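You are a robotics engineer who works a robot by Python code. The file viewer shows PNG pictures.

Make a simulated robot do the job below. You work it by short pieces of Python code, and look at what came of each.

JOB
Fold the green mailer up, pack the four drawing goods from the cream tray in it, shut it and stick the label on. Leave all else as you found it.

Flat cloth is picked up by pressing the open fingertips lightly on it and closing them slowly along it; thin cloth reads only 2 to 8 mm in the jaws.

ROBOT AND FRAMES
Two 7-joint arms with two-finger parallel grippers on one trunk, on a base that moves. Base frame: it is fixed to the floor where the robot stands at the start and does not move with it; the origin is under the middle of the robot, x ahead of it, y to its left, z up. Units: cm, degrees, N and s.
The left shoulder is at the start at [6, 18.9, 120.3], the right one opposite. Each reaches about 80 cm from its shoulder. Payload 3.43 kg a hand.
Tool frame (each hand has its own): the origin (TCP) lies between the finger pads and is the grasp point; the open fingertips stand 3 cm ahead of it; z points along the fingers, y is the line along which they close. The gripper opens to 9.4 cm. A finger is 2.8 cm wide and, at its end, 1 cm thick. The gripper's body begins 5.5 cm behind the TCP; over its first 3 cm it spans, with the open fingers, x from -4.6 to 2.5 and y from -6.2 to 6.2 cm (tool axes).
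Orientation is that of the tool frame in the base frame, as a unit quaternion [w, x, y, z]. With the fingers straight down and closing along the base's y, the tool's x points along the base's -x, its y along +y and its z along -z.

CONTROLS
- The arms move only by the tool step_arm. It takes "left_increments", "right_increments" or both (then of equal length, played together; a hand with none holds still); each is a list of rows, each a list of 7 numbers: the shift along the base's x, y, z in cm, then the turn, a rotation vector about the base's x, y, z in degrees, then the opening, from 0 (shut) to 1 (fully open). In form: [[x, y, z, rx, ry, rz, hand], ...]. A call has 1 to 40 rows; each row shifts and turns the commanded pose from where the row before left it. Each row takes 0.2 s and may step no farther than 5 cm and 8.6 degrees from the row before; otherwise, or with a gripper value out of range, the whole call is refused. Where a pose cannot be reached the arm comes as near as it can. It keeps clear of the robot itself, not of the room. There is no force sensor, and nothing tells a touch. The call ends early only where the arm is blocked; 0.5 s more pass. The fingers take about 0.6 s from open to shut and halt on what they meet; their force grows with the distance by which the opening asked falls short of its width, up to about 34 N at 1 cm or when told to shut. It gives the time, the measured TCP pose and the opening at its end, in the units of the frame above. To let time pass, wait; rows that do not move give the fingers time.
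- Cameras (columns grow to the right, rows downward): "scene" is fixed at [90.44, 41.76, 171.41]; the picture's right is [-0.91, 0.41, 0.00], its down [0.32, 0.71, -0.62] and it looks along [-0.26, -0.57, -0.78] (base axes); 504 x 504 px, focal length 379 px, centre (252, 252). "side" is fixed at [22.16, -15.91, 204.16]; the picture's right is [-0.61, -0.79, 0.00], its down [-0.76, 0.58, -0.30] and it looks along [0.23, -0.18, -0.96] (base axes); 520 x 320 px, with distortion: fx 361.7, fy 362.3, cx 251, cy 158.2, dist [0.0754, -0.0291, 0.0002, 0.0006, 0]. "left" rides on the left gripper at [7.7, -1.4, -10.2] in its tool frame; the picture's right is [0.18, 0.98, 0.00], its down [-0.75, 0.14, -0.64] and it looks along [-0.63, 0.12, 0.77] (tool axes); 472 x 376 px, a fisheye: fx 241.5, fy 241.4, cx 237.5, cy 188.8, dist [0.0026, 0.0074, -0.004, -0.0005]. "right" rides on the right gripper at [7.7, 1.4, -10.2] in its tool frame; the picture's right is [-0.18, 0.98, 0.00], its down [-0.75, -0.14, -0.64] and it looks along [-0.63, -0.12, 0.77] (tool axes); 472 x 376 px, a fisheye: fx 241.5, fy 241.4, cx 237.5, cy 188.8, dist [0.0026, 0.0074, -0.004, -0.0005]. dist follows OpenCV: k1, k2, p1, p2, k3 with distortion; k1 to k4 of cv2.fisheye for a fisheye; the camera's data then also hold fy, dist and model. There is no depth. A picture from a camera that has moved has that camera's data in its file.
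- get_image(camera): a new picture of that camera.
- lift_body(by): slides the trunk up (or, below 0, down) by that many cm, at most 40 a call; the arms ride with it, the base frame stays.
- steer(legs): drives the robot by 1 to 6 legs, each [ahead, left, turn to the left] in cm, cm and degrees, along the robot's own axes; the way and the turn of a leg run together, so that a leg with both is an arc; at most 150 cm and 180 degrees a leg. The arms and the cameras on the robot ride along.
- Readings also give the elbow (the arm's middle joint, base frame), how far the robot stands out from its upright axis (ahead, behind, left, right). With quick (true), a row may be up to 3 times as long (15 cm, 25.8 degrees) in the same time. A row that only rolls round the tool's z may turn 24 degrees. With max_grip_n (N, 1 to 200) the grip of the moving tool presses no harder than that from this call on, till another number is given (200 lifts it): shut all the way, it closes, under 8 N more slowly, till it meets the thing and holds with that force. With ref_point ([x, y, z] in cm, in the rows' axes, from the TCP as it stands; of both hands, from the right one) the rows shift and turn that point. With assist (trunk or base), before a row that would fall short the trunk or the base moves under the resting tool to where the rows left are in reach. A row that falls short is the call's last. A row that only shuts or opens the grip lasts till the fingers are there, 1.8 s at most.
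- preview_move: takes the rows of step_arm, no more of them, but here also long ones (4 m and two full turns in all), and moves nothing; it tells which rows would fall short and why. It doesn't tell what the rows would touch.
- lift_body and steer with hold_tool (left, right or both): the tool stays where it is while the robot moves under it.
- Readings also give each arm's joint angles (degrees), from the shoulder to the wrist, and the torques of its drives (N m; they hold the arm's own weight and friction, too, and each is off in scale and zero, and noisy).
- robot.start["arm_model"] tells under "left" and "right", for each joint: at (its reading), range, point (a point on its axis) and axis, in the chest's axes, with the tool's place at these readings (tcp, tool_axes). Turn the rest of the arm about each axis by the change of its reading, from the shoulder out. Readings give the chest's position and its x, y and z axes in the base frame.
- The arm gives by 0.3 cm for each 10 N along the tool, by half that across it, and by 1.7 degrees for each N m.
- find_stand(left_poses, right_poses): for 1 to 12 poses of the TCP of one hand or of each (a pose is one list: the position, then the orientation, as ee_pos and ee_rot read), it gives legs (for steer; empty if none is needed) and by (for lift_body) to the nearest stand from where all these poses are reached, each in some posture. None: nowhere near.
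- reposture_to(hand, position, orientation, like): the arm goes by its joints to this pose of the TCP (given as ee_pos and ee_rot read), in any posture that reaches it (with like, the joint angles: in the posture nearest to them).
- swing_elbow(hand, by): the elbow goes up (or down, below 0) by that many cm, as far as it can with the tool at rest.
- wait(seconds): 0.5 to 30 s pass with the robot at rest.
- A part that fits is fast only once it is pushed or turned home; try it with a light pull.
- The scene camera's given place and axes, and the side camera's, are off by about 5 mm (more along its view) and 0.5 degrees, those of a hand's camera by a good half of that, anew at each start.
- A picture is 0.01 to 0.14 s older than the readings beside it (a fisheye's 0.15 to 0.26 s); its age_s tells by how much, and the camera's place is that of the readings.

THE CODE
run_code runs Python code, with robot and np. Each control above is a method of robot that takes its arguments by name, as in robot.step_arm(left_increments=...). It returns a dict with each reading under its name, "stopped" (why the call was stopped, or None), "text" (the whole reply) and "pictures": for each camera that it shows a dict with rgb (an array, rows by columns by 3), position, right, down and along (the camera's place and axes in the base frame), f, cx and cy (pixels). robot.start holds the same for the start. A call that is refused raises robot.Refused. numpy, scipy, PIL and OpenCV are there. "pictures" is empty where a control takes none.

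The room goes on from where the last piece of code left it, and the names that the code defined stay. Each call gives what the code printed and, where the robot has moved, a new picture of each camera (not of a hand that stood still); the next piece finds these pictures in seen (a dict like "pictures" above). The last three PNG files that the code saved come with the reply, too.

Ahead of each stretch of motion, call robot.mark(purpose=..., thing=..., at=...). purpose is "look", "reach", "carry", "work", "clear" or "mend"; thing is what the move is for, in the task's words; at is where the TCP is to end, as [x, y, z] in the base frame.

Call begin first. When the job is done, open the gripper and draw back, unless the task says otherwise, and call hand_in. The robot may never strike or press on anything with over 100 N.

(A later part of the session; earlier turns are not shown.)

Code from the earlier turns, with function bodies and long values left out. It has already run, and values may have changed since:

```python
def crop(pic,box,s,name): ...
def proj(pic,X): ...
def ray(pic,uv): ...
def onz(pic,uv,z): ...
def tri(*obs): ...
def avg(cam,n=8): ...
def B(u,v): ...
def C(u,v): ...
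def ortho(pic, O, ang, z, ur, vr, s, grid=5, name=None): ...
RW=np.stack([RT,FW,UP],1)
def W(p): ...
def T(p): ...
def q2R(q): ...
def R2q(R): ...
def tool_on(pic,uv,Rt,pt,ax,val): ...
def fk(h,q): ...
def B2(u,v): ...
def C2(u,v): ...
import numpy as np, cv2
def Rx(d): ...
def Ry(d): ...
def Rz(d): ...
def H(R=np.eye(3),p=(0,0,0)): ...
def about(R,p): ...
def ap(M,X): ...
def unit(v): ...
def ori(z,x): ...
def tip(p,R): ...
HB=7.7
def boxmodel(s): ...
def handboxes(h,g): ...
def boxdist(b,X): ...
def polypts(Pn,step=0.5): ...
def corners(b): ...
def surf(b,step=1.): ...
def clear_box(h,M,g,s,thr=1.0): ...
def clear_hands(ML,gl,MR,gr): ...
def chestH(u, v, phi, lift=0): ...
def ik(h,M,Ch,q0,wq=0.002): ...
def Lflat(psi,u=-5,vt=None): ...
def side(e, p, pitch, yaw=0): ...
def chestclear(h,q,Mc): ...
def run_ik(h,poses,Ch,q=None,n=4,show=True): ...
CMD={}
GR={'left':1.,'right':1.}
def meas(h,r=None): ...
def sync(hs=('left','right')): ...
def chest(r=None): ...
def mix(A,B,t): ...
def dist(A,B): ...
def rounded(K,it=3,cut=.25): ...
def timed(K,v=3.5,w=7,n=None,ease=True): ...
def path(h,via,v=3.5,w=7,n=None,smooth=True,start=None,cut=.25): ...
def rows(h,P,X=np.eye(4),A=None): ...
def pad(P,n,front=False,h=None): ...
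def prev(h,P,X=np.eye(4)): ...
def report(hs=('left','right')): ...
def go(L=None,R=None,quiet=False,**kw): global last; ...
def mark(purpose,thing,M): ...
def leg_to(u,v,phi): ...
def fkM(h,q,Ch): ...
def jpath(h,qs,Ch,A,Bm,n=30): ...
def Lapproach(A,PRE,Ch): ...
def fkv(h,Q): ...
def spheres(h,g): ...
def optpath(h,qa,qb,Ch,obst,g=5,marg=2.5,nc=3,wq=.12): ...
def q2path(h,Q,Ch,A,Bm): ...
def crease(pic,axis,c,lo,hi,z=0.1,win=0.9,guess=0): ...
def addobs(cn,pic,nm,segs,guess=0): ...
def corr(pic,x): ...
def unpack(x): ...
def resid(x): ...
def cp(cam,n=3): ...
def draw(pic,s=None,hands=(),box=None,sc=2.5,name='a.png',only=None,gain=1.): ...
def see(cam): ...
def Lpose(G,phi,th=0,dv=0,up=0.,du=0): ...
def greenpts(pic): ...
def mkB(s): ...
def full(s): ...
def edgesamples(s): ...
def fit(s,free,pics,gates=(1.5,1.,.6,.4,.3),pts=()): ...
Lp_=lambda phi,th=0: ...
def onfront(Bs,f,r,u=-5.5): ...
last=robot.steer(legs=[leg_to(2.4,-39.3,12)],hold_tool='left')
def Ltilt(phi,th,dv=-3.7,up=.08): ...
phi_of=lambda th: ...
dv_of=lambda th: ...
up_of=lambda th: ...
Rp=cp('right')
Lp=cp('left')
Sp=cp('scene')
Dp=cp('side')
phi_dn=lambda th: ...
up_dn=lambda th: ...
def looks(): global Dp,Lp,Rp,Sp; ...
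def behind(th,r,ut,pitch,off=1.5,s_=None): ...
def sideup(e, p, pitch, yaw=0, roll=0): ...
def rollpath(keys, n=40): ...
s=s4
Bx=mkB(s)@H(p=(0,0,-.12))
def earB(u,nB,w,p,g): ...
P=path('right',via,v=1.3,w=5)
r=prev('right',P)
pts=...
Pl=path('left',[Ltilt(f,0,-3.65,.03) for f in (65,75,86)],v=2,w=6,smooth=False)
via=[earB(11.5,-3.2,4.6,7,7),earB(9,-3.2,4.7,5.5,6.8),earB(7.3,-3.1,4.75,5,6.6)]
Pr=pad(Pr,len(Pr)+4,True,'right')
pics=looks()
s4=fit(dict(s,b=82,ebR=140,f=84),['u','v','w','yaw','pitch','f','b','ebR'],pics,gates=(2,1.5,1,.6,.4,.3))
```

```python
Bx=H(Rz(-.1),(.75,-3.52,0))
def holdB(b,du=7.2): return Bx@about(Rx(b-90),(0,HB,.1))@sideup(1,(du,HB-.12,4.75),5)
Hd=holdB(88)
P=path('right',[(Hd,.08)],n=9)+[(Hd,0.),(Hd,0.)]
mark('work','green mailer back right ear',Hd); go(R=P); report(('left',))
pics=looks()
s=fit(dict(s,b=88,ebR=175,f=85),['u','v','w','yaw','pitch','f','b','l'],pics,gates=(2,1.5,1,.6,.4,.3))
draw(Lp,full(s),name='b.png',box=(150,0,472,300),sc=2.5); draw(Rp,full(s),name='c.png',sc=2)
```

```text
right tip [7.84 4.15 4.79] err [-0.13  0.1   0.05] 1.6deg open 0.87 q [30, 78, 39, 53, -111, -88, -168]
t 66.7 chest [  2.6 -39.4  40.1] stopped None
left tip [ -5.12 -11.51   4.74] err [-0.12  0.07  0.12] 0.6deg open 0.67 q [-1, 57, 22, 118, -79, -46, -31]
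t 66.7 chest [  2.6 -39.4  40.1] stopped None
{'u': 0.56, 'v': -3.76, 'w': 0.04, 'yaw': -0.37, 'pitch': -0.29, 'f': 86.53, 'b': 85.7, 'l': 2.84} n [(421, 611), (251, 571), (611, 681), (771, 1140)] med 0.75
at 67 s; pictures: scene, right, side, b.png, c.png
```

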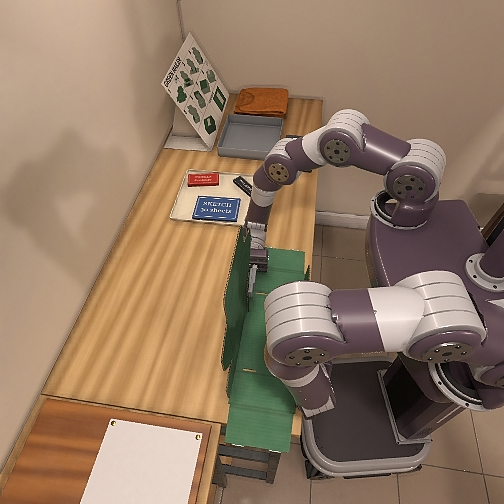

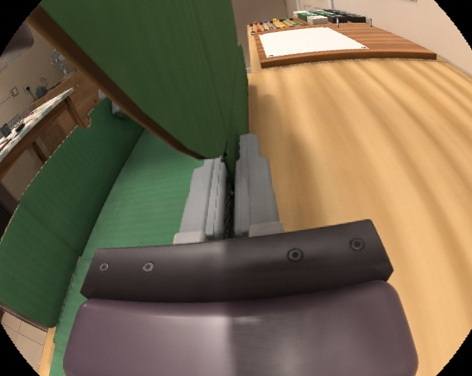

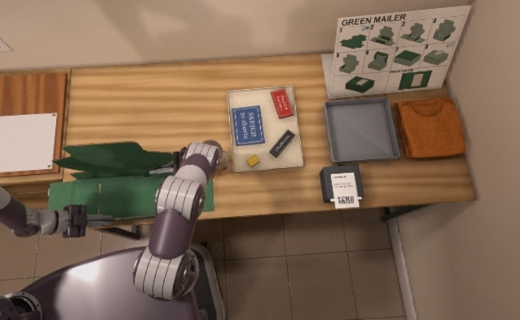

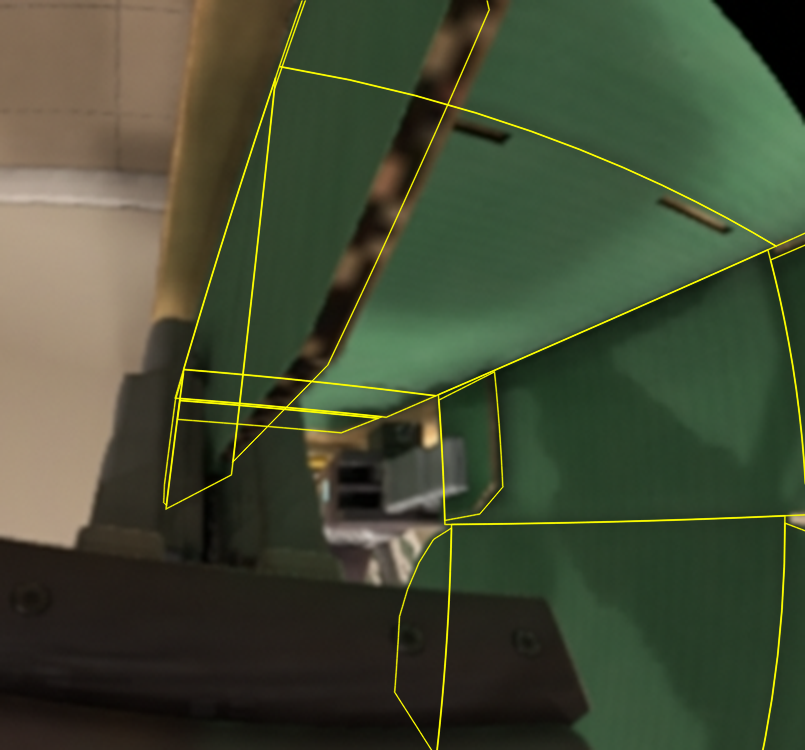

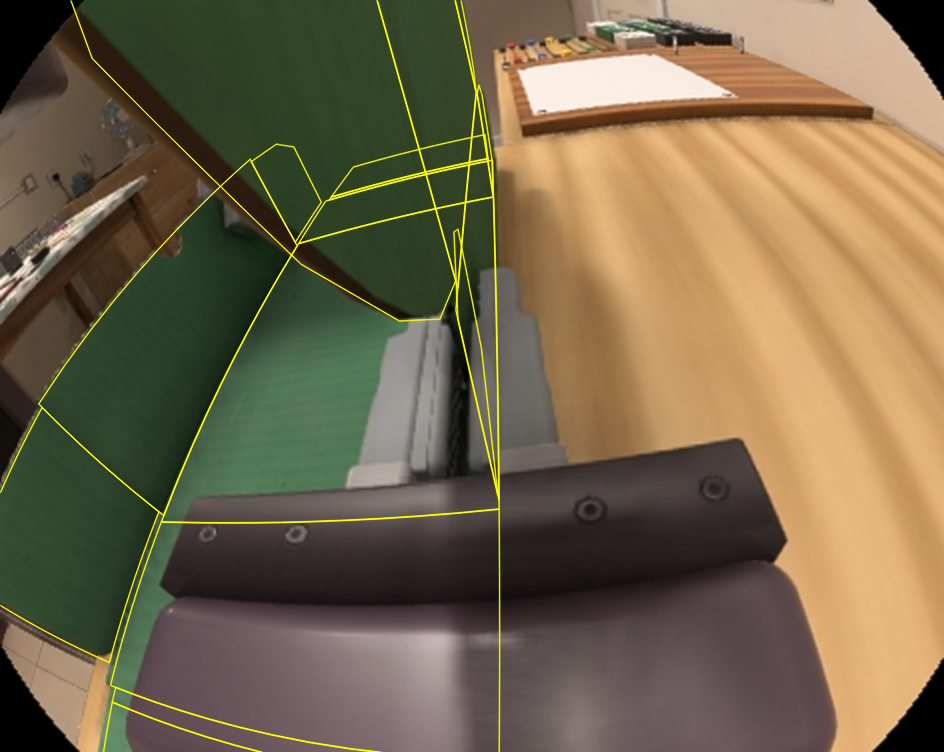

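```python
s.update(w=0,pitch=0,l=0,b=87,u=.65,v=-3.65,yaw=-.2)
Bx=H(Rz(-.2),(.65,-3.65,0))
RL45=ori((1,0,-1),(-1,0,-1))
def pushF(f,g=4.2,r=5.,u=-5.5):
    a_=np.radians(f); c=np.array([u,-HB-r*np.cos(a_)-.35*np.sin(a_)+g/2,.1+r*np.sin(a_)-.3*np.cos(a_)+1.0])
    return (Bx@tip(c,RL45),g/9.4)
print(ap(CMD['left'],(0,0,3)),ap(pushF(90,2,3.7)[0],(0,0,3)))
via=[(CMD['left'],.16),pushF(92,2.6,3.9),pushF(105,3.8,4.4)]+[pushF(f) for f in (120,135,150,163,176)]
P=path('left',via,v=1.3,w=5)
for M,g in P[::2]: print(ap(M,(0,0,3)).round(1),round(g*9.4,1),[c for c in clear_box('left',M,g*9.4,full({**s,'f':175}),.7)])
r=prev('left',P)
if 'every row' in r['text']:
    mark('work','green mailer front wall',P[-1][0]); go(L=P); report(('right',)); print(last['left_joint torques'])
    pics=looks()
    draw(Lp,full({**s,'f':175}),name='b.png',sc=2); draw(Rp,full({**s,'f':175}),name='c.png',box=(0,0,300,376),sc=2.5)
```

```text
[ -5.         -11.58390413   4.61903823] [ -4.87429633 -10.60075895   4.8       ]
[ -5.  -11.4   4.7] 1.4 []
[-4.9 -9.1  5.3] 3.4 []
[-4.9 -6.6  5.3] 4.2 []
[-4.9 -4.8  3.5] 4.2 []
[-4.9 -4.2  1.7] 4.2 [('f+', 'base', 0.6), ('f-', 'base', 0.6), ('f-', 'front', 0.3)]
left 9 every row is in reach
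STOPPED t: 69.2
left_ee_pos: [69.82, 8.12, 85.59]
left_ee_rot: [0.169, 0.804, 0.442, -0.359]
left_opening: 4.61
left_joint angles: [-3.6, 66.7, 9.8, 104.2, -100.7, -46.8, 2.6]
left_joint torques: [0.9, -14.78, -9.24, -1.66, 1.44, 0.7, -0.22]
left_elbow: [75.68, 21.71, 126.54]
right_ee_pos: [67.77, -11.65, 85.04]
right_ee_rot: [-0.328, 0.654, 0.34, 0.591]
right_opening: 0.82
right_joint angles: [30.3, 77.7, 39.7, 53.7, -108.3, -87.8, -170.0]
right_joint torques: [-0.01, -13.26, -7.31, -2.07, -0.06, -0.28, -0.11]
right_elbow: [51.58, -22.84, 113.21]
left joints allow a turn about the tool's z of: [180.0, -170.0]
trunk travel left (down, up): [-77.5, 21.5]
robot x, y, heading: [35.26, 19.15, -21.2]
stands out: [45.4, 25.7, 26.5, 41.5]
chest position: [35.39, 18.95, 120.11]
chest axes: [[0.9336, -0.3583, -0.0007], [0.3583, 0.9336, 0.0006], [0.0004, -0.0008, 1.0]]
stopped in row 9 (left hand): the ar
left tip [-4.78 -4.73  3.49] err [ 0.01 -0.43  1.67] 3.2deg open 4.61 q [-4, 67, 10, 104, -101, -47, 3]
right tip [7.79 4.39 4.73] err [-0.17  0.22 -0.02] 0.9deg open 0.82 q [30, 78, 40, 54, -108, -88, -170]
t 69.2 chest [  2.5 -39.4  40.1] stopped stopped in row 9 (left hand): the arm was blocked; the commanded pose is now the measured one
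Traceback (most recent call last):
  File "code47", line 14, in <module>
    mark('work','green mailer front wall',P[-1][0]); go(L=P); report(('right',)); print(last['left_joint torques'])
                                                     ~~^^^^^
RuntimeError: stopped
at 69 s; pictures: scene, right, left, side
```

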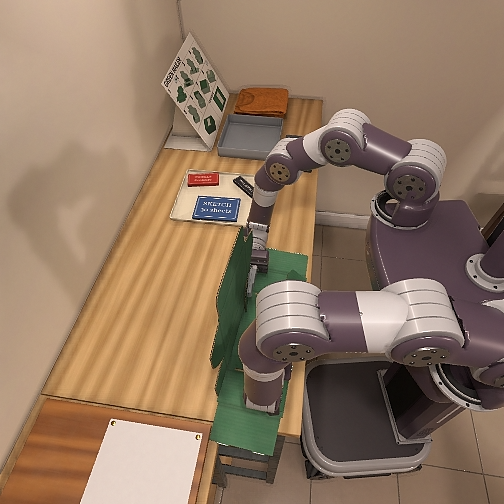

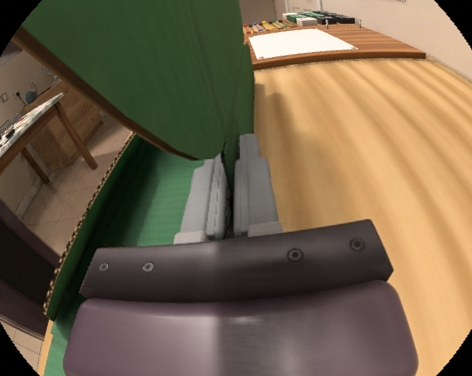

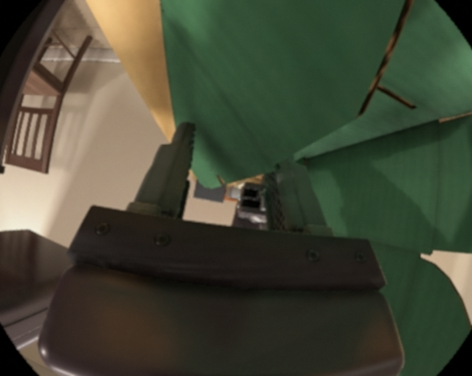

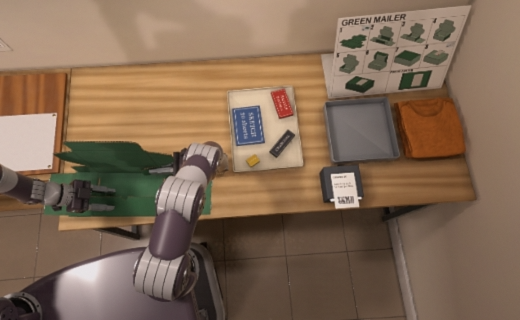

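```python
print(last['text'][-300:])
pics=looks()
for y0,f0 in ((-7,135),(-9,145)):
    s4=fit(dict(s,yaw=y0,v=-2.4,u=-.3,f=f0),['u','v','w','yaw','pitch','f','b'],pics,gates=(2,1.5,1,.6,.4,.3))
draw(Lp,full(s4),name='b.png',sc=2.3,gain=1.3); draw(Sp,full(s4),name='c.png',box=(170,200,380,470),sc=3.5)
print(clear_box('left',meas('left'),4.61,full(s4),1))
```

```text
ot x, y, heading: [35.26, 19.15, -21.2]
stands out: [45.4, 25.7, 26.5, 41.5]
chest position: [35.39, 18.95, 120.11]
chest axes: [[0.9336, -0.3583, -0.0007], [0.3583, 0.9336, 0.0006], [0.0004, -0.0008, 1.0]]
stopped in row 9 (left hand): the arm was blocked; the commanded pose is now the measured one
{'u': 0.04, 'v': -2.64, 'w': 0.21, 'yaw': -5.23, 'pitch': -0.28, 'f': 138.94, 'b': 86.42} n [(299, 621), (145, 629), (630, 656), (770, 985)] med 0.57
{'u': 0.04, 'v': -2.32, 'w': 0.11, 'yaw': -4.69, 'pitch': 4.86, 'f': 154.57, 'b': 94.03} n [(385, 621), (222, 629), (605, 656), (635, 985)] med 0.62
[('f+', 'front', -0.3), ('f-', 'front', 0.2), ('F+', 'front', 0.3)]
at 69 s; pictures: b.png, c.png
```

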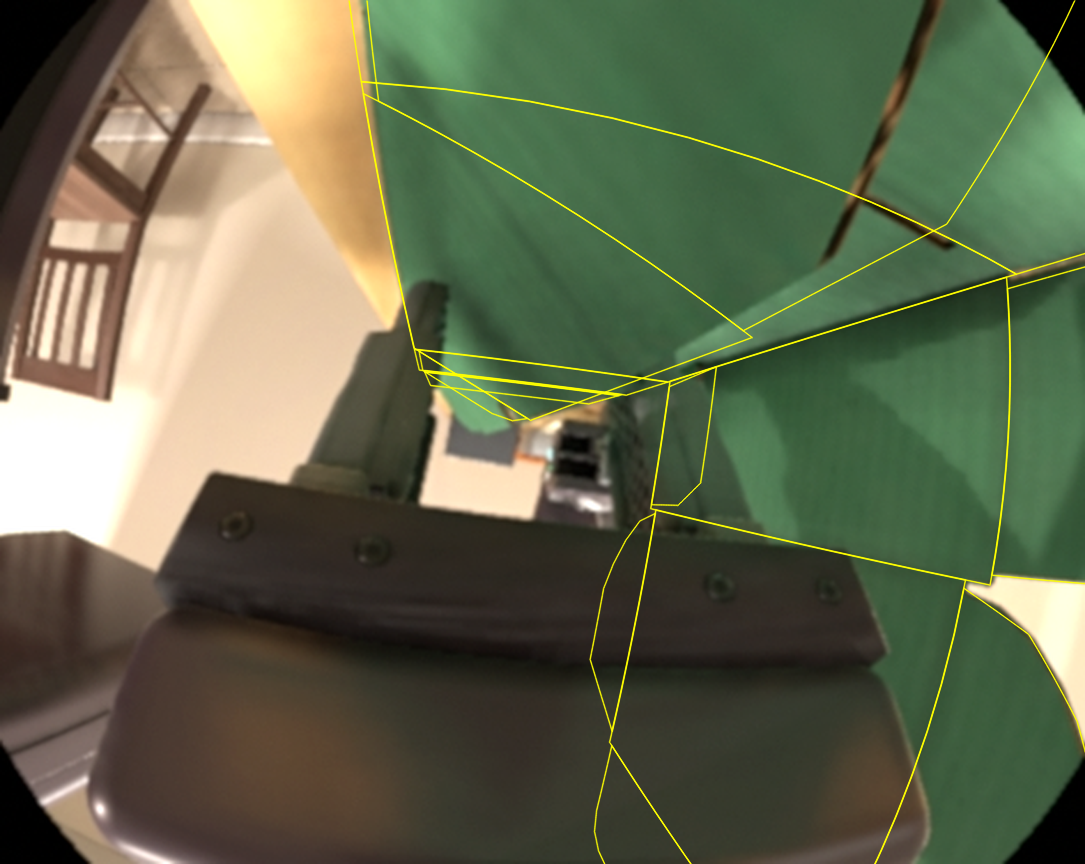

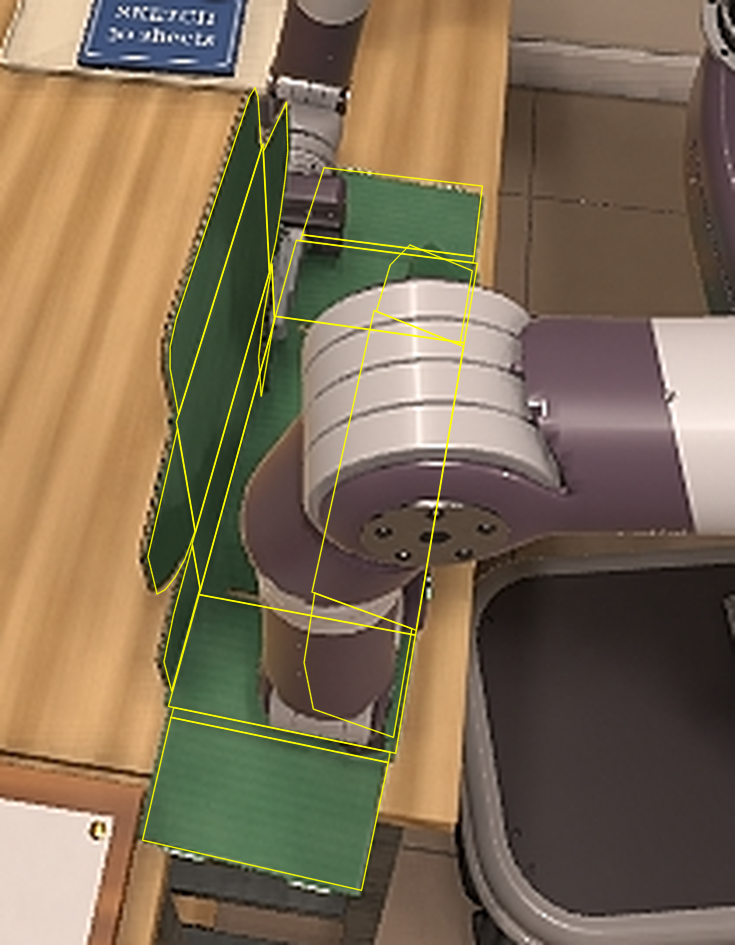

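```python
Bx0=Bx.copy(); Bx=H(Rz(-2.5),(.3,-3.1,0)); v1=pushF(122,4.6,4.2); Bx=Bx0
via=[v1,pushF(100,4.6,4.4),pushF(85,4.6,4.4),pushF(68,4.6,4.4)]
P=path('left',via,v=1.2,w=5); print([ap(M,(0,0,3)).round(1).tolist() for M,g in P])
mark('mend','green mailer front wall',P[-1][0]); go(L=P); report(('right',))
pics=looks()
s4=fit(dict(s,yaw=-1,f=76),['u','v','w','yaw','f','b'],pics,gates=(2,1.5,1,.6,.4,.3))
draw(Lp,full(s4),name='b.png',sc=2.3,gain=1.3); draw(Rp,full(s4),name='c.png',sc=2)
print(clear_box('left',meas('left'),4.61,full(s4),1.5))
```

```text
[[-4.9, -5.1, 3.8], [-5.2, -6.0, 4.5], [-5.2, -7.0, 5.0], [-5.0, -8.1, 5.3], [-4.9, -9.2, 5.5], [-4.9, -10.4, 5.2], [-4.9, -10.9, 5.1]]
left tip [ -4.96 -10.83   4.9 ] err [-0.07  0.07 -0.15] 1.0deg open 4.64 q [-2, 57, 20, 116, -85, -44, -21]
t 71.2 chest [  2.7 -39.2  40.1] stopped None
right tip [7.65 4.53 4.77] err [-0.31  0.35  0.02] 0.9deg open 0.81 q [30, 78, 40, 54, -108, -88, -170]
t 71.2 chest [  2.7 -39.2  40.1] stopped None
{'u': -0.08, 'v': -2.44, 'w': 0.26, 'yaw': -4.69, 'f': 62.32, 'b': 89.41} n [(399, 566), (217, 572), (632, 714), (652, 1140)] med 0.93
[('f-', 'front', -0.1), ('F-', 'front', 0.0), ('cam', 'efL', 1.2)]
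at 71 s; pictures: scene, left, side, b.png, c.png
```

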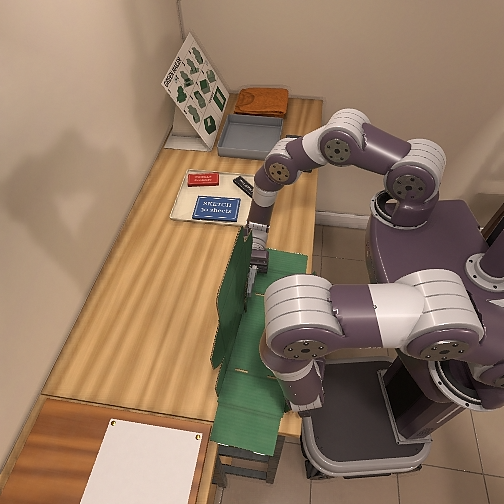

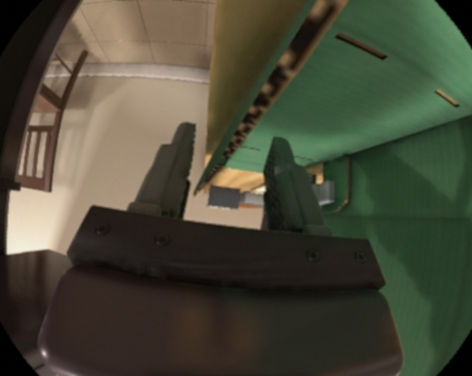

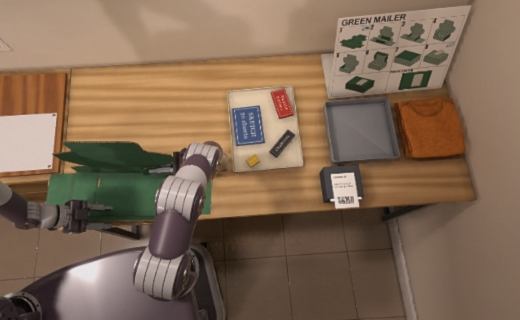

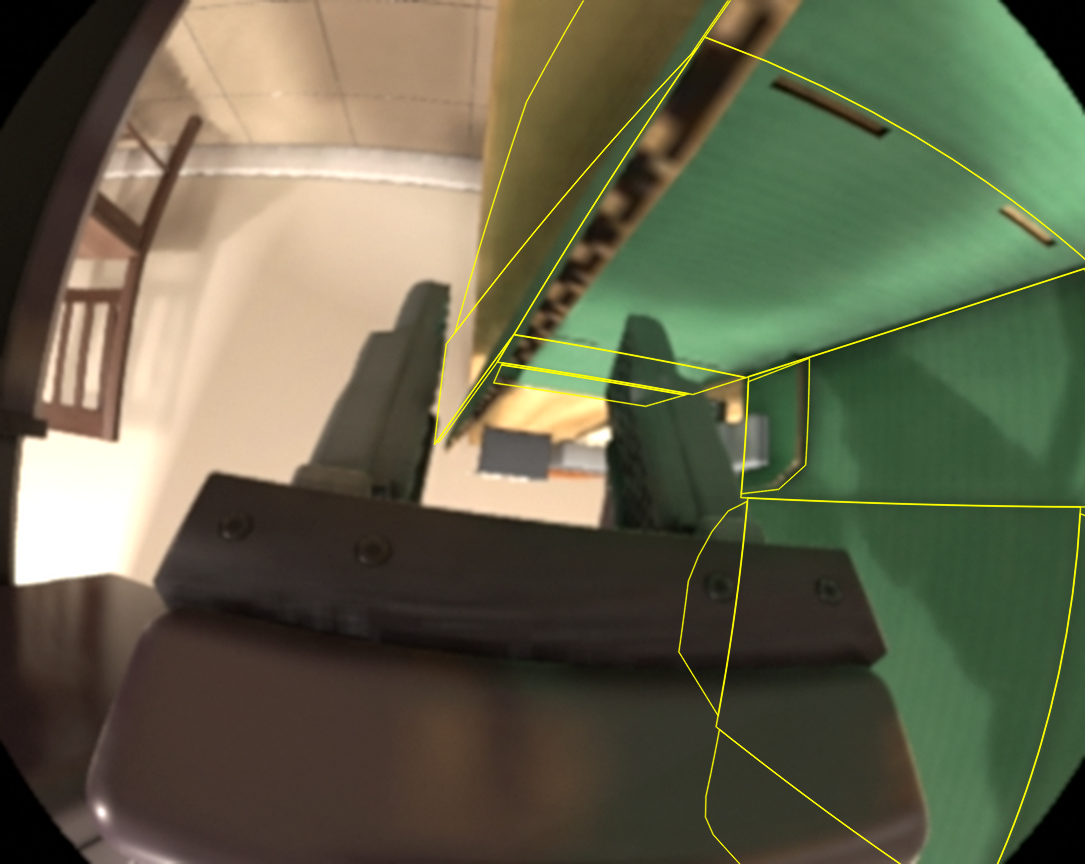

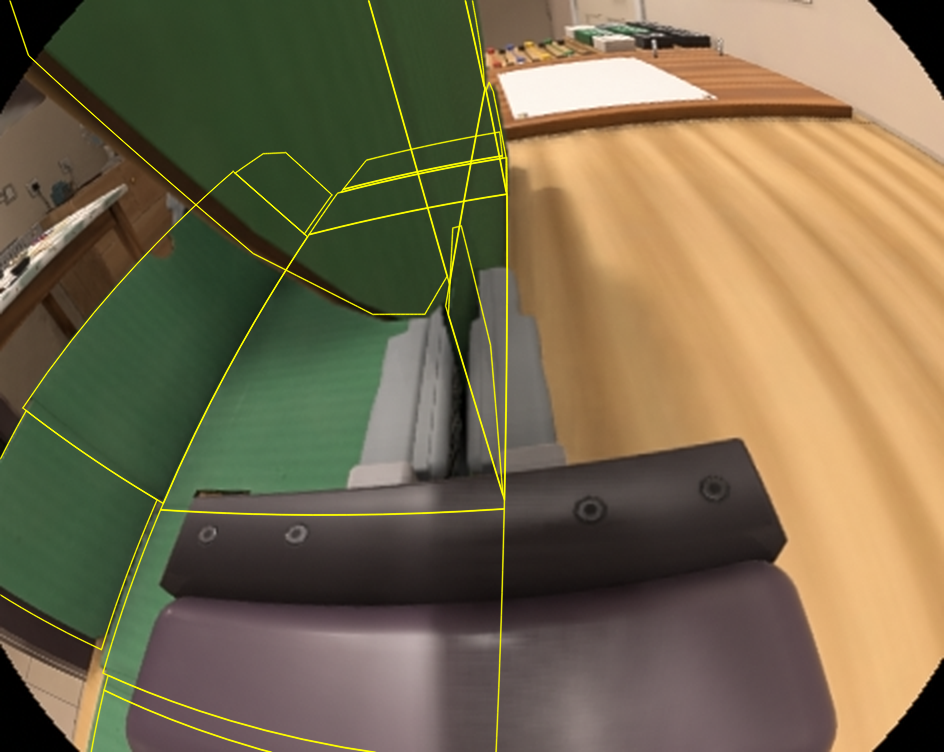

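```python
def rayplane(pic,uv,M,axis,val):
    Mi=np.linalg.inv(M); o=ap(Mi,T(pic['position'])); d=Mi[:3,:3]@(ray(pic,uv)@RW); return o+d*(val-o[axis])/d[axis]
def wallang(pic,uv,s,rad=7.73):   # angle at which the front wall's top edge meets this pixel's ray
    Mi=np.linalg.inv(mkB(s)); o=ap(Mi,T(pic['position'])); d=Mi[:3,:3]@(ray(pic,uv)@RW)
    ts=np.linspace(1,45,4000); X=o+ts[:,None]*d; r_=np.hypot(X[:,1]+HB,X[:,2]); i=np.where(np.diff(np.sign(r_-rad)))[0]
    return [(round(X[k,0],1),round(np.degrees(np.arctan2(X[k,2],-(X[k,1]+HB))),1)) for k in i]
for uv in ((600,235),(545,315),(490,395)): print(wallang(Lp,np.array(uv)/2.3,s4))
for uv in ((60,358),(110,295)): print(wallang(Rp,np.array(uv)/2,s4))
s=fit(dict(s4,f=80,w=0),['u','v','yaw','f','b','roll'],[Rp,Sp,Dp],gates=(.6,.4,.3))
draw(Lp,full(s),name='b.png',sc=2,gain=1.3); draw(Rp,full(s),name='c.png',box=(0,0,300,376),sc=2.5,gain=1.4)
```

```text
[(np.float64(-16.1), np.float64(68.6)), (np.float64(10.2), np.float64(-122.4))]
[(np.float64(-14.5), np.float64(68.8))]
[(np.float64(-10.0), np.float64(69.1))]
[(np.float64(10.0), np.float64(87.3)), (np.float64(8.1), np.float64(57.6))]
[(np.float64(6.1), np.float64(86.7)), (np.float64(3.4), np.float64(58.4))]
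{'u': -0.26, 'v': -2.48, 'yaw': -4.88, 'f': 75.26, 'b': 89.33, 'roll': 0.33} n [(644, 714), (397, 566), (292, 572)] med 0.55
at 71 s; pictures: b.png, c.png
```

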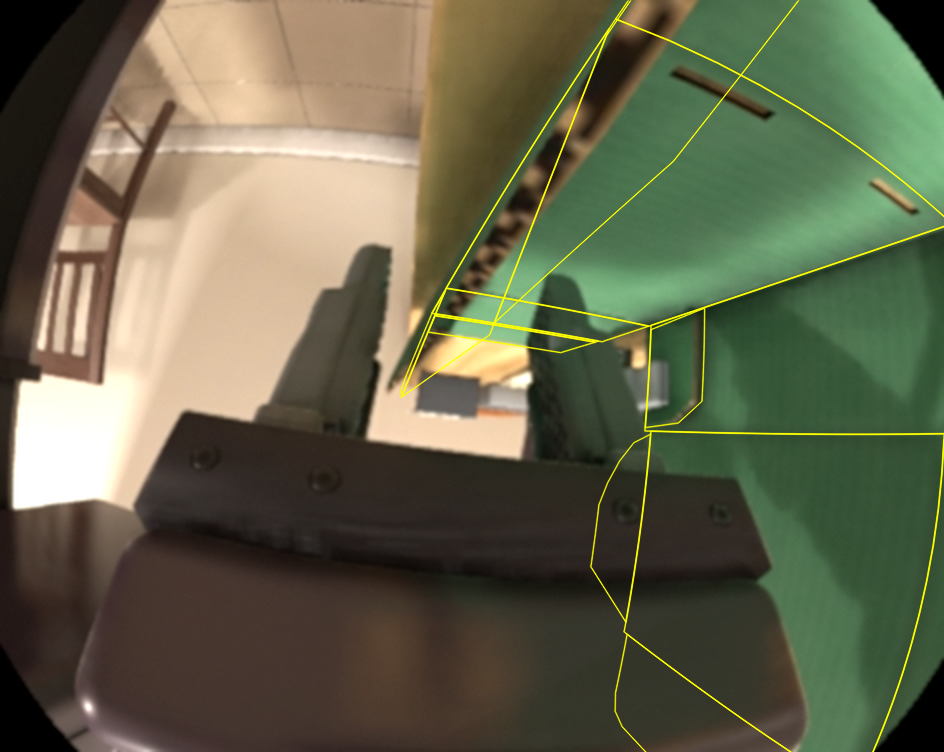

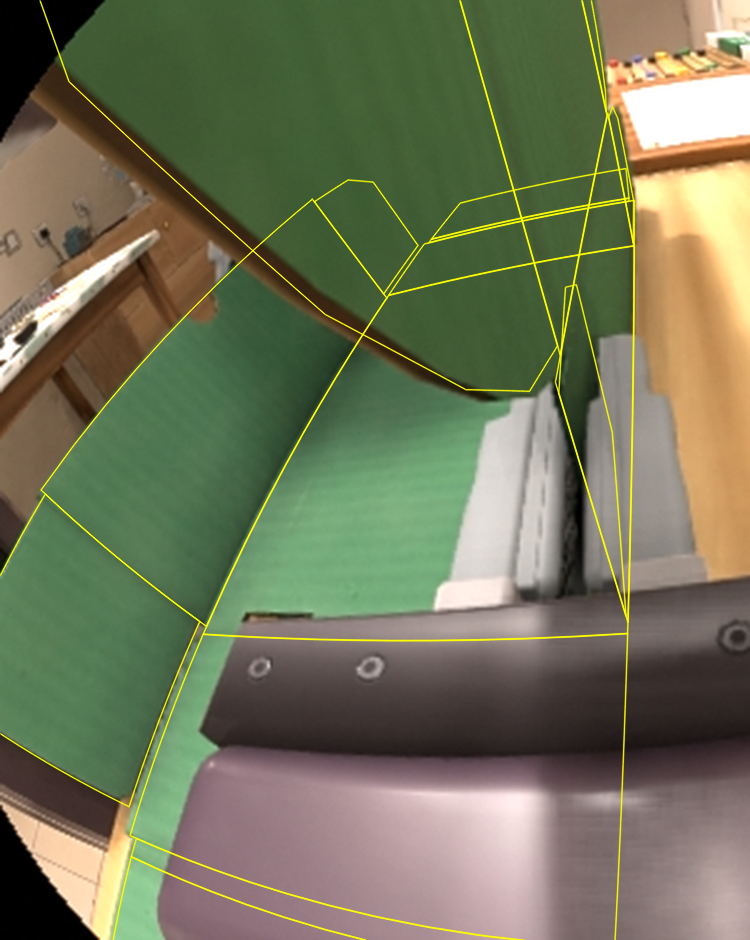

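```python
s.update(f=69.5,roll=0,w=0,b=88,u=-.2,v=-2.47,yaw=-4.8)
piv=ap(meas('right'),(0,0,1))
Rt=[H(p=(0,-.3*t,0))@about(Rz(4.6*t),piv)@CMD['right'] for t in (.5,1)]
Bn=H(p=(0,-.3,0))@about(Rz(4.6),piv)@mkB(s)@H(p=(0,0,-.12)); print(Bn[:3,3].round(2))
sN=dict(s,u=Bn[0,3],v=Bn[1,3],yaw=-.2)
def slant(e,p,sl=45,yaw=0,lean=0): # hand from side e, camera low on the outer side, jaws along v
    c,s_=np.cos(np.radians(sl)),np.sin(np.radians(sl))
    return tip(p,Rx(lean)@Rz(e*-1*-1*0)@Rz(-e*yaw)@ori((-e*s_,0,-c),(e*c,0,-s_)))
def earF(u,nB,w,g,sl=45): return (Bn@slant(-1,(u,-HB+nB-g/2,w),sl),g/9.4)
A0=CMD['left']
via=[(H(p=(-1,0,3.5))@A0,.49),(H(p=(-4,-1.5,6.2))@A0,.35),earF(-12.5,-5.0,9,1),earF(-16.5,-5.2,5.0,0)]
Pl=path('left',via,v=2.2)
Pr=pad(path('right',Rt,n=4,smooth=False),len(Pl)-1,True,'right')
for i,(M,g) in enumerate(Pl): print(ap(M,(0,0,3)).round(1),round(g*9.4,1),clear_box('left',M,g*9.4,full(s if i<len(Pl)-4 else sN),.8))
a_=prev('left',Pl); b_=prev('right',Pr)
```

```text
[ 0.39 -3.54  0.  ]
[ -5.2 -10.9   6. ] 4.6 [('f-', 'front', 0.8)]
[ -5.8 -11.    8. ] 4.5 []
[ -7.  -11.5   9.6] 4.1 []
[ -8.5 -12.4  10.6] 3.4 []
[ -9.9 -13.8  10.5] 2.5 []
[-11.1 -15.2   9.7] 1.7 []
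[-12.5 -16.2   8.5] 1.0 []
[-14.  -16.4   7.2] 0.6 []
[-15.4 -16.4   5.7] 0.2 []
[-16.2 -16.3   5. ] 0.0 []
left 10 every row is in reach
right 9 every row is in reach
at 71 s; pictures: scene, side
```

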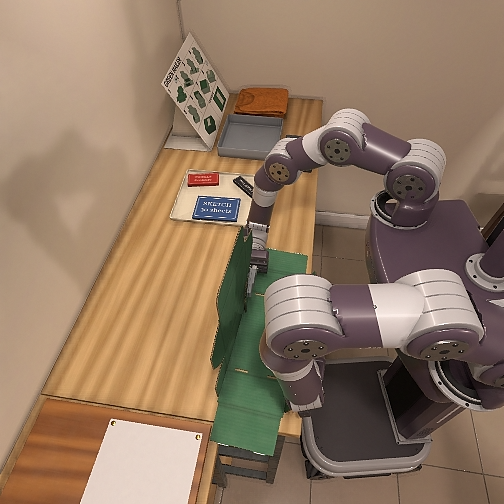

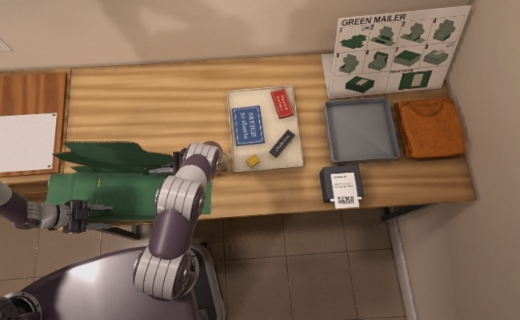

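```python
via=[earF(-16.3,-1.5,4.6,0),earF(-16.3,.8,4.4,1.5),earF(-15.7,2.2,4.3,3.5),earF(-14.2,2.9,4.2,5.5),earF(-12,3.0,4.1,6.3),earF(-9.5,2.7,4.0,6),earF(-7.5,2.4,3.9,5.5)]
P2=path('left',via,v=1.4,start=Pl[-1])
print([[c for c in clear_box('left',M,g*9.4,full(sN),.8) if c[1]!='efL'] for M,g in P2[::2]])
r=prev('left',Pl+P2)
if 'every row' in r['text']:
    mark('reach','green mailer front left ear',Pl[-1][0]); go(L=Pl,R=Pr,quiet=True)
    mark('work','green mailer front left ear',P2[-1][0]); go(L=P2); report(('right',))
    pics=looks()
    s=fit(dict(sN,efL=135,f=68),['u','v','yaw','f','b','efL'],[Rp,Sp,Dp],gates=(1,.6,.4,.3))
    draw(Lp,full(s),name='b.png',sc=2,gain=1.3); draw(Sp,full(s),name='c.png',box=(170,200,380,470),sc=3)
```

```text
[[], [], [], [], [('f-', 'front', 0.7), ('F-', 'front', 0.7)], [('f-', 'front', 0.6), ('F-', 'front', 0.5)]]
left 22 every row is in reach
STOPPED t: 76.1
left_ee_pos: [68.61, 18.21, 86.73]
left_ee_rot: [0.19, 0.806, 0.47, -0.307]
left_opening: 6.11
left_joint angles: [12.8, 57.1, 19.3, 115.3, -96.3, -39.7, -19.2]
left_joint torques: [-2.63, -12.23, -6.05, 0.84, -0.25, -1.53, -0.23]
left_elbow: [77.17, 29.99, 129.02]
right_ee_pos: [67.44, -13.6, 85.22]
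right_ee_rot: [-0.337, 0.632, 0.389, 0.579]
right_opening: 0.82
right_joint angles: [31.6, 80.1, 35.8, 49.2, -115.0, -90.3, -168.0]
right_joint torques: [-2.96, -12.91, -4.87, 0.15, 0.12, -1.48, 0.16]
right_elbow: [51.5, -23.47, 112.54]
left joints allow a turn about the tool's z of: [180.0, -190.0]
trunk travel left (down, up): [-77.4, 21.6]
robot x, y, heading: [35.26, 19.14, -21.2]
stands out: [45.8, 25.7, 30.9, 43.5]
chest position: [35.58, 18.92, 120.16]
chest axes: [[0.9336, -0.3583, -0.002], [0.3583, 0.9336, 0.0], [0.0019, -0.0007, 1.0]]
stopped in row 10 (left hand): the arm 
left tip [-12.79 -10.91   4.46] err [-5.55  0.4   0.66] 4.8deg open 6.11 q [13, 57, 19, 115, -96, -40, -19]
right tip [9.62 4.89 4.86] err [1.62 1.19 0.16] 3.5deg open 0.82 q [32, 80, 36, 49, -115, -90, -168]
t 76.1 chest [  2.4 -39.3  40.1] stopped stopped in row 10 (left hand): the arm was blocked; the commanded pose is now the measured one
Traceback (most recent call last):
  File "code52", line 8, in <module>
    mark('work','green mailer front left ear',P2[-1][0]); go(L=P2); report(('right',))
                                                          ~~^^^^^^
RuntimeError: stopped
at 76 s; pictures: scene, right, left, side
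```

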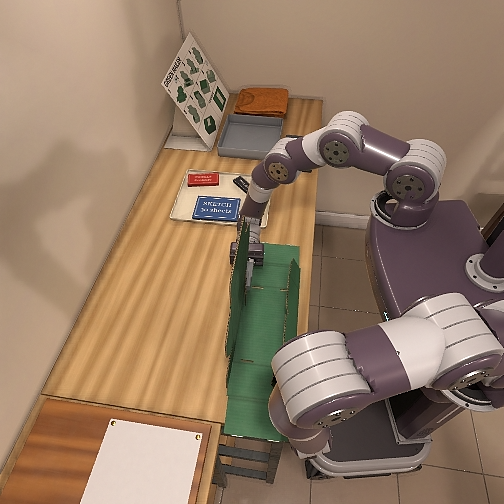

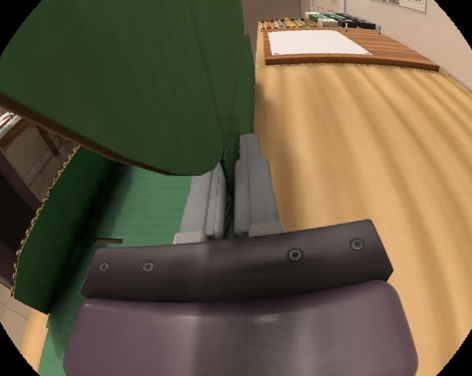

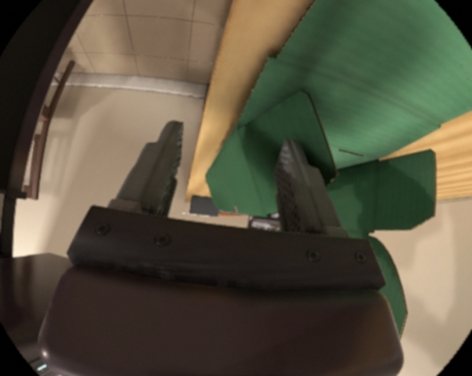

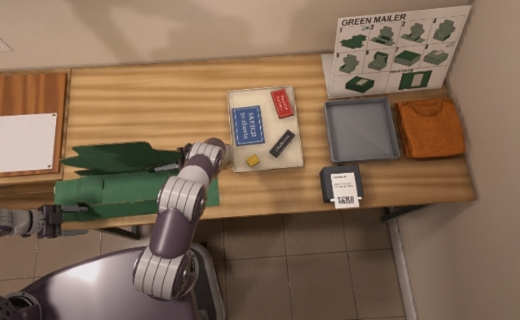

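```python
print(last['text'][-200:])
sync(('left',))
pics=looks()
s4=fit(dict(sN,u=2.3,v=-2.3,yaw=0,efL=55,f=105),['u','v','w','yaw','pitch','roll','f','b','efL','oL'],pics,gates=(2,1.5,1,.6,.4,.3))
draw(Lp,None,name='a.png',box=(130,0,472,260),sc=3.3,gain=1.6)
draw(Lp,full(s4),name='b.png',box=(130,0,472,260),sc=3.3,gain=1.6); draw(Rp,full(s4),name='c.png',box=(0,0,300,376),sc=2.5,gain=1.4)
```

```text
58, 18.92, 120.16]
chest axes: [[0.9336, -0.3583, -0.002], [0.3583, 0.9336, 0.0], [0.0019, -0.0007, 1.0]]
stopped in row 10 (left hand): the arm was blocked; the commanded pose is now the measured one
{'u': 2.6, 'v': -2.83, 'w': 1.35, 'yaw': 0.59, 'pitch': -0.19, 'roll': -2.25, 'f': 118.34, 'b': 87.93, 'efL': 58.63, 'oL': -9.27} n [(372, 597), (119, 575), (649, 754), (663, 918)] med 0.69
at 76 s; pictures: a.png, b.png, c.png
```

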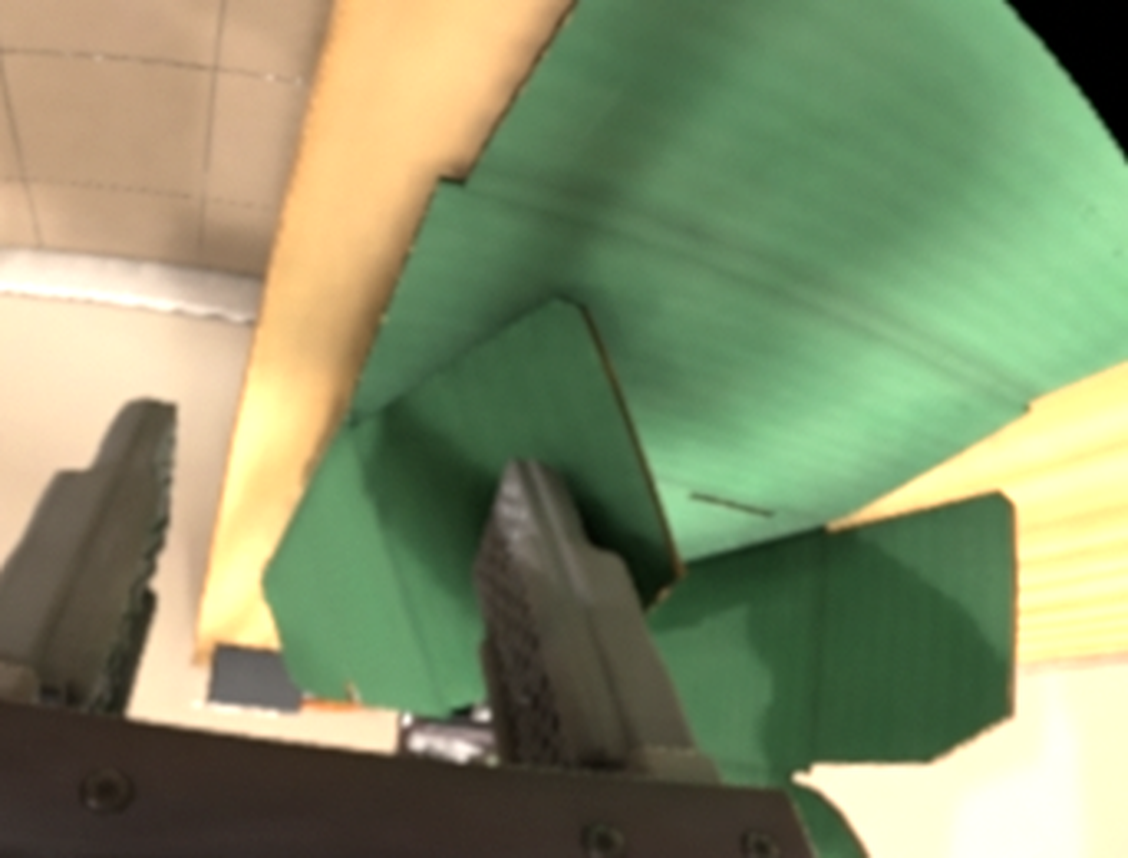

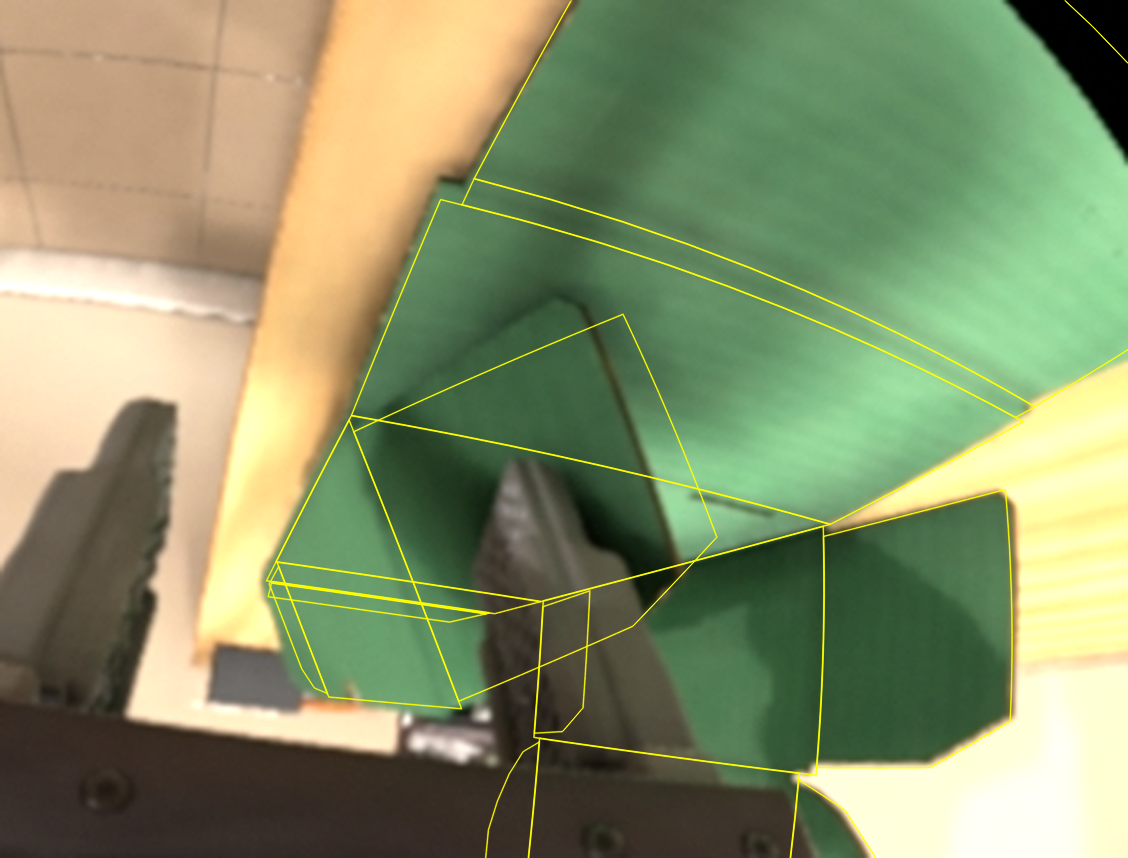

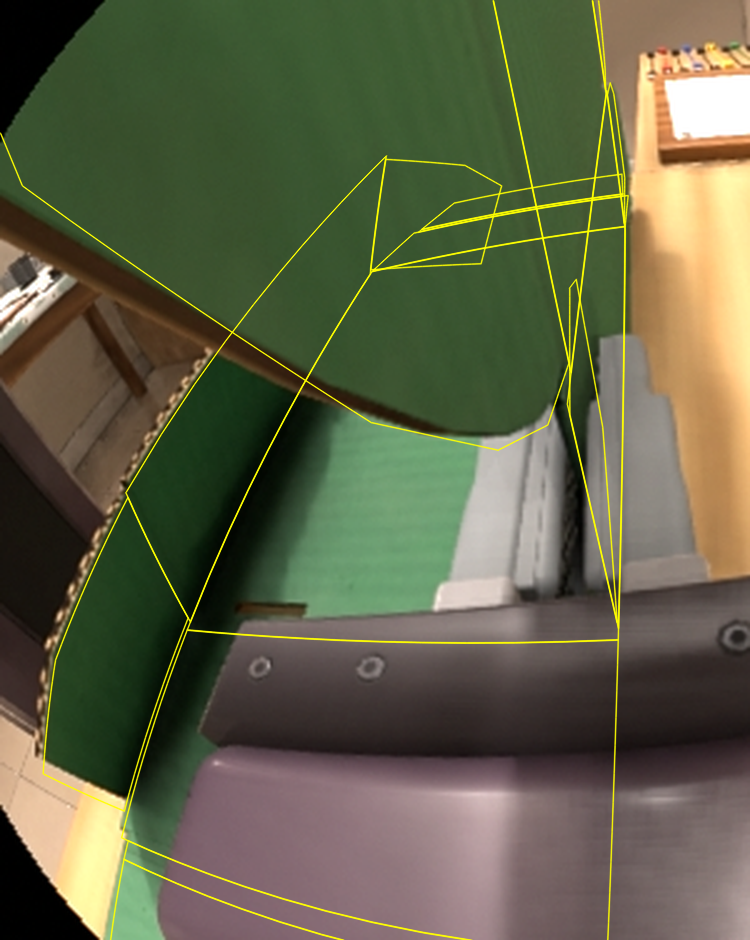

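```python
Rcmd=CMD['right'].copy(); GR['left']=6.1/9.4
P=path('left',[earF(-16.2,0.0,4.4,5.5)],v=1.2,w=3)
mark('mend','green mailer front left ear',P[-1][0]); go(L=P); report(('right',)); print(last['right_joint torques'])
pics=looks()
s4=fit(dict(sN,efL=40,f=80),['u','v','w','yaw','roll','f','b','efL','oL'],pics,gates=(2,1.5,1,.6,.4,.3))
draw(Lp,full(s4),name='b.png',box=(130,0,472,260),sc=3,gain=1.4); draw(Rp,full(s4),name='c.png',box=(0,0,300,376),sc=2.2,gain=1.4)
```

```text
left tip [-15.6  -13.84   4.2 ] err [ 0.23  0.04 -0.21] 1.0deg open 5.58 q [21, 61, 17, 114, -112, -40, -15]
t 77.7 chest [  2.4 -39.3  40.2] stopped None
right tip [9.42 4.72 5.04] err [1.42 0.99 0.31] 2.5deg open 0.81 q [31, 80, 36, 50, -114, -90, -168]
t 77.7 chest [  2.4 -39.3  40.2] stopped None
[0.57, -15.85, -8.18, -2.11, 0.44, -0.79, -0.18]
{'u': 1.89, 'v': -2.82, 'w': 1.06, 'yaw': -0.07, 'roll': -1.89, 'f': 83.05, 'b': 89.87, 'efL': 12.18, 'oL': -1.09} n [(487, 594), (294, 572), (629, 710), (780, 991)] med 0.68
at 78 s; pictures: scene, right, left, side, b.png, c.png
```

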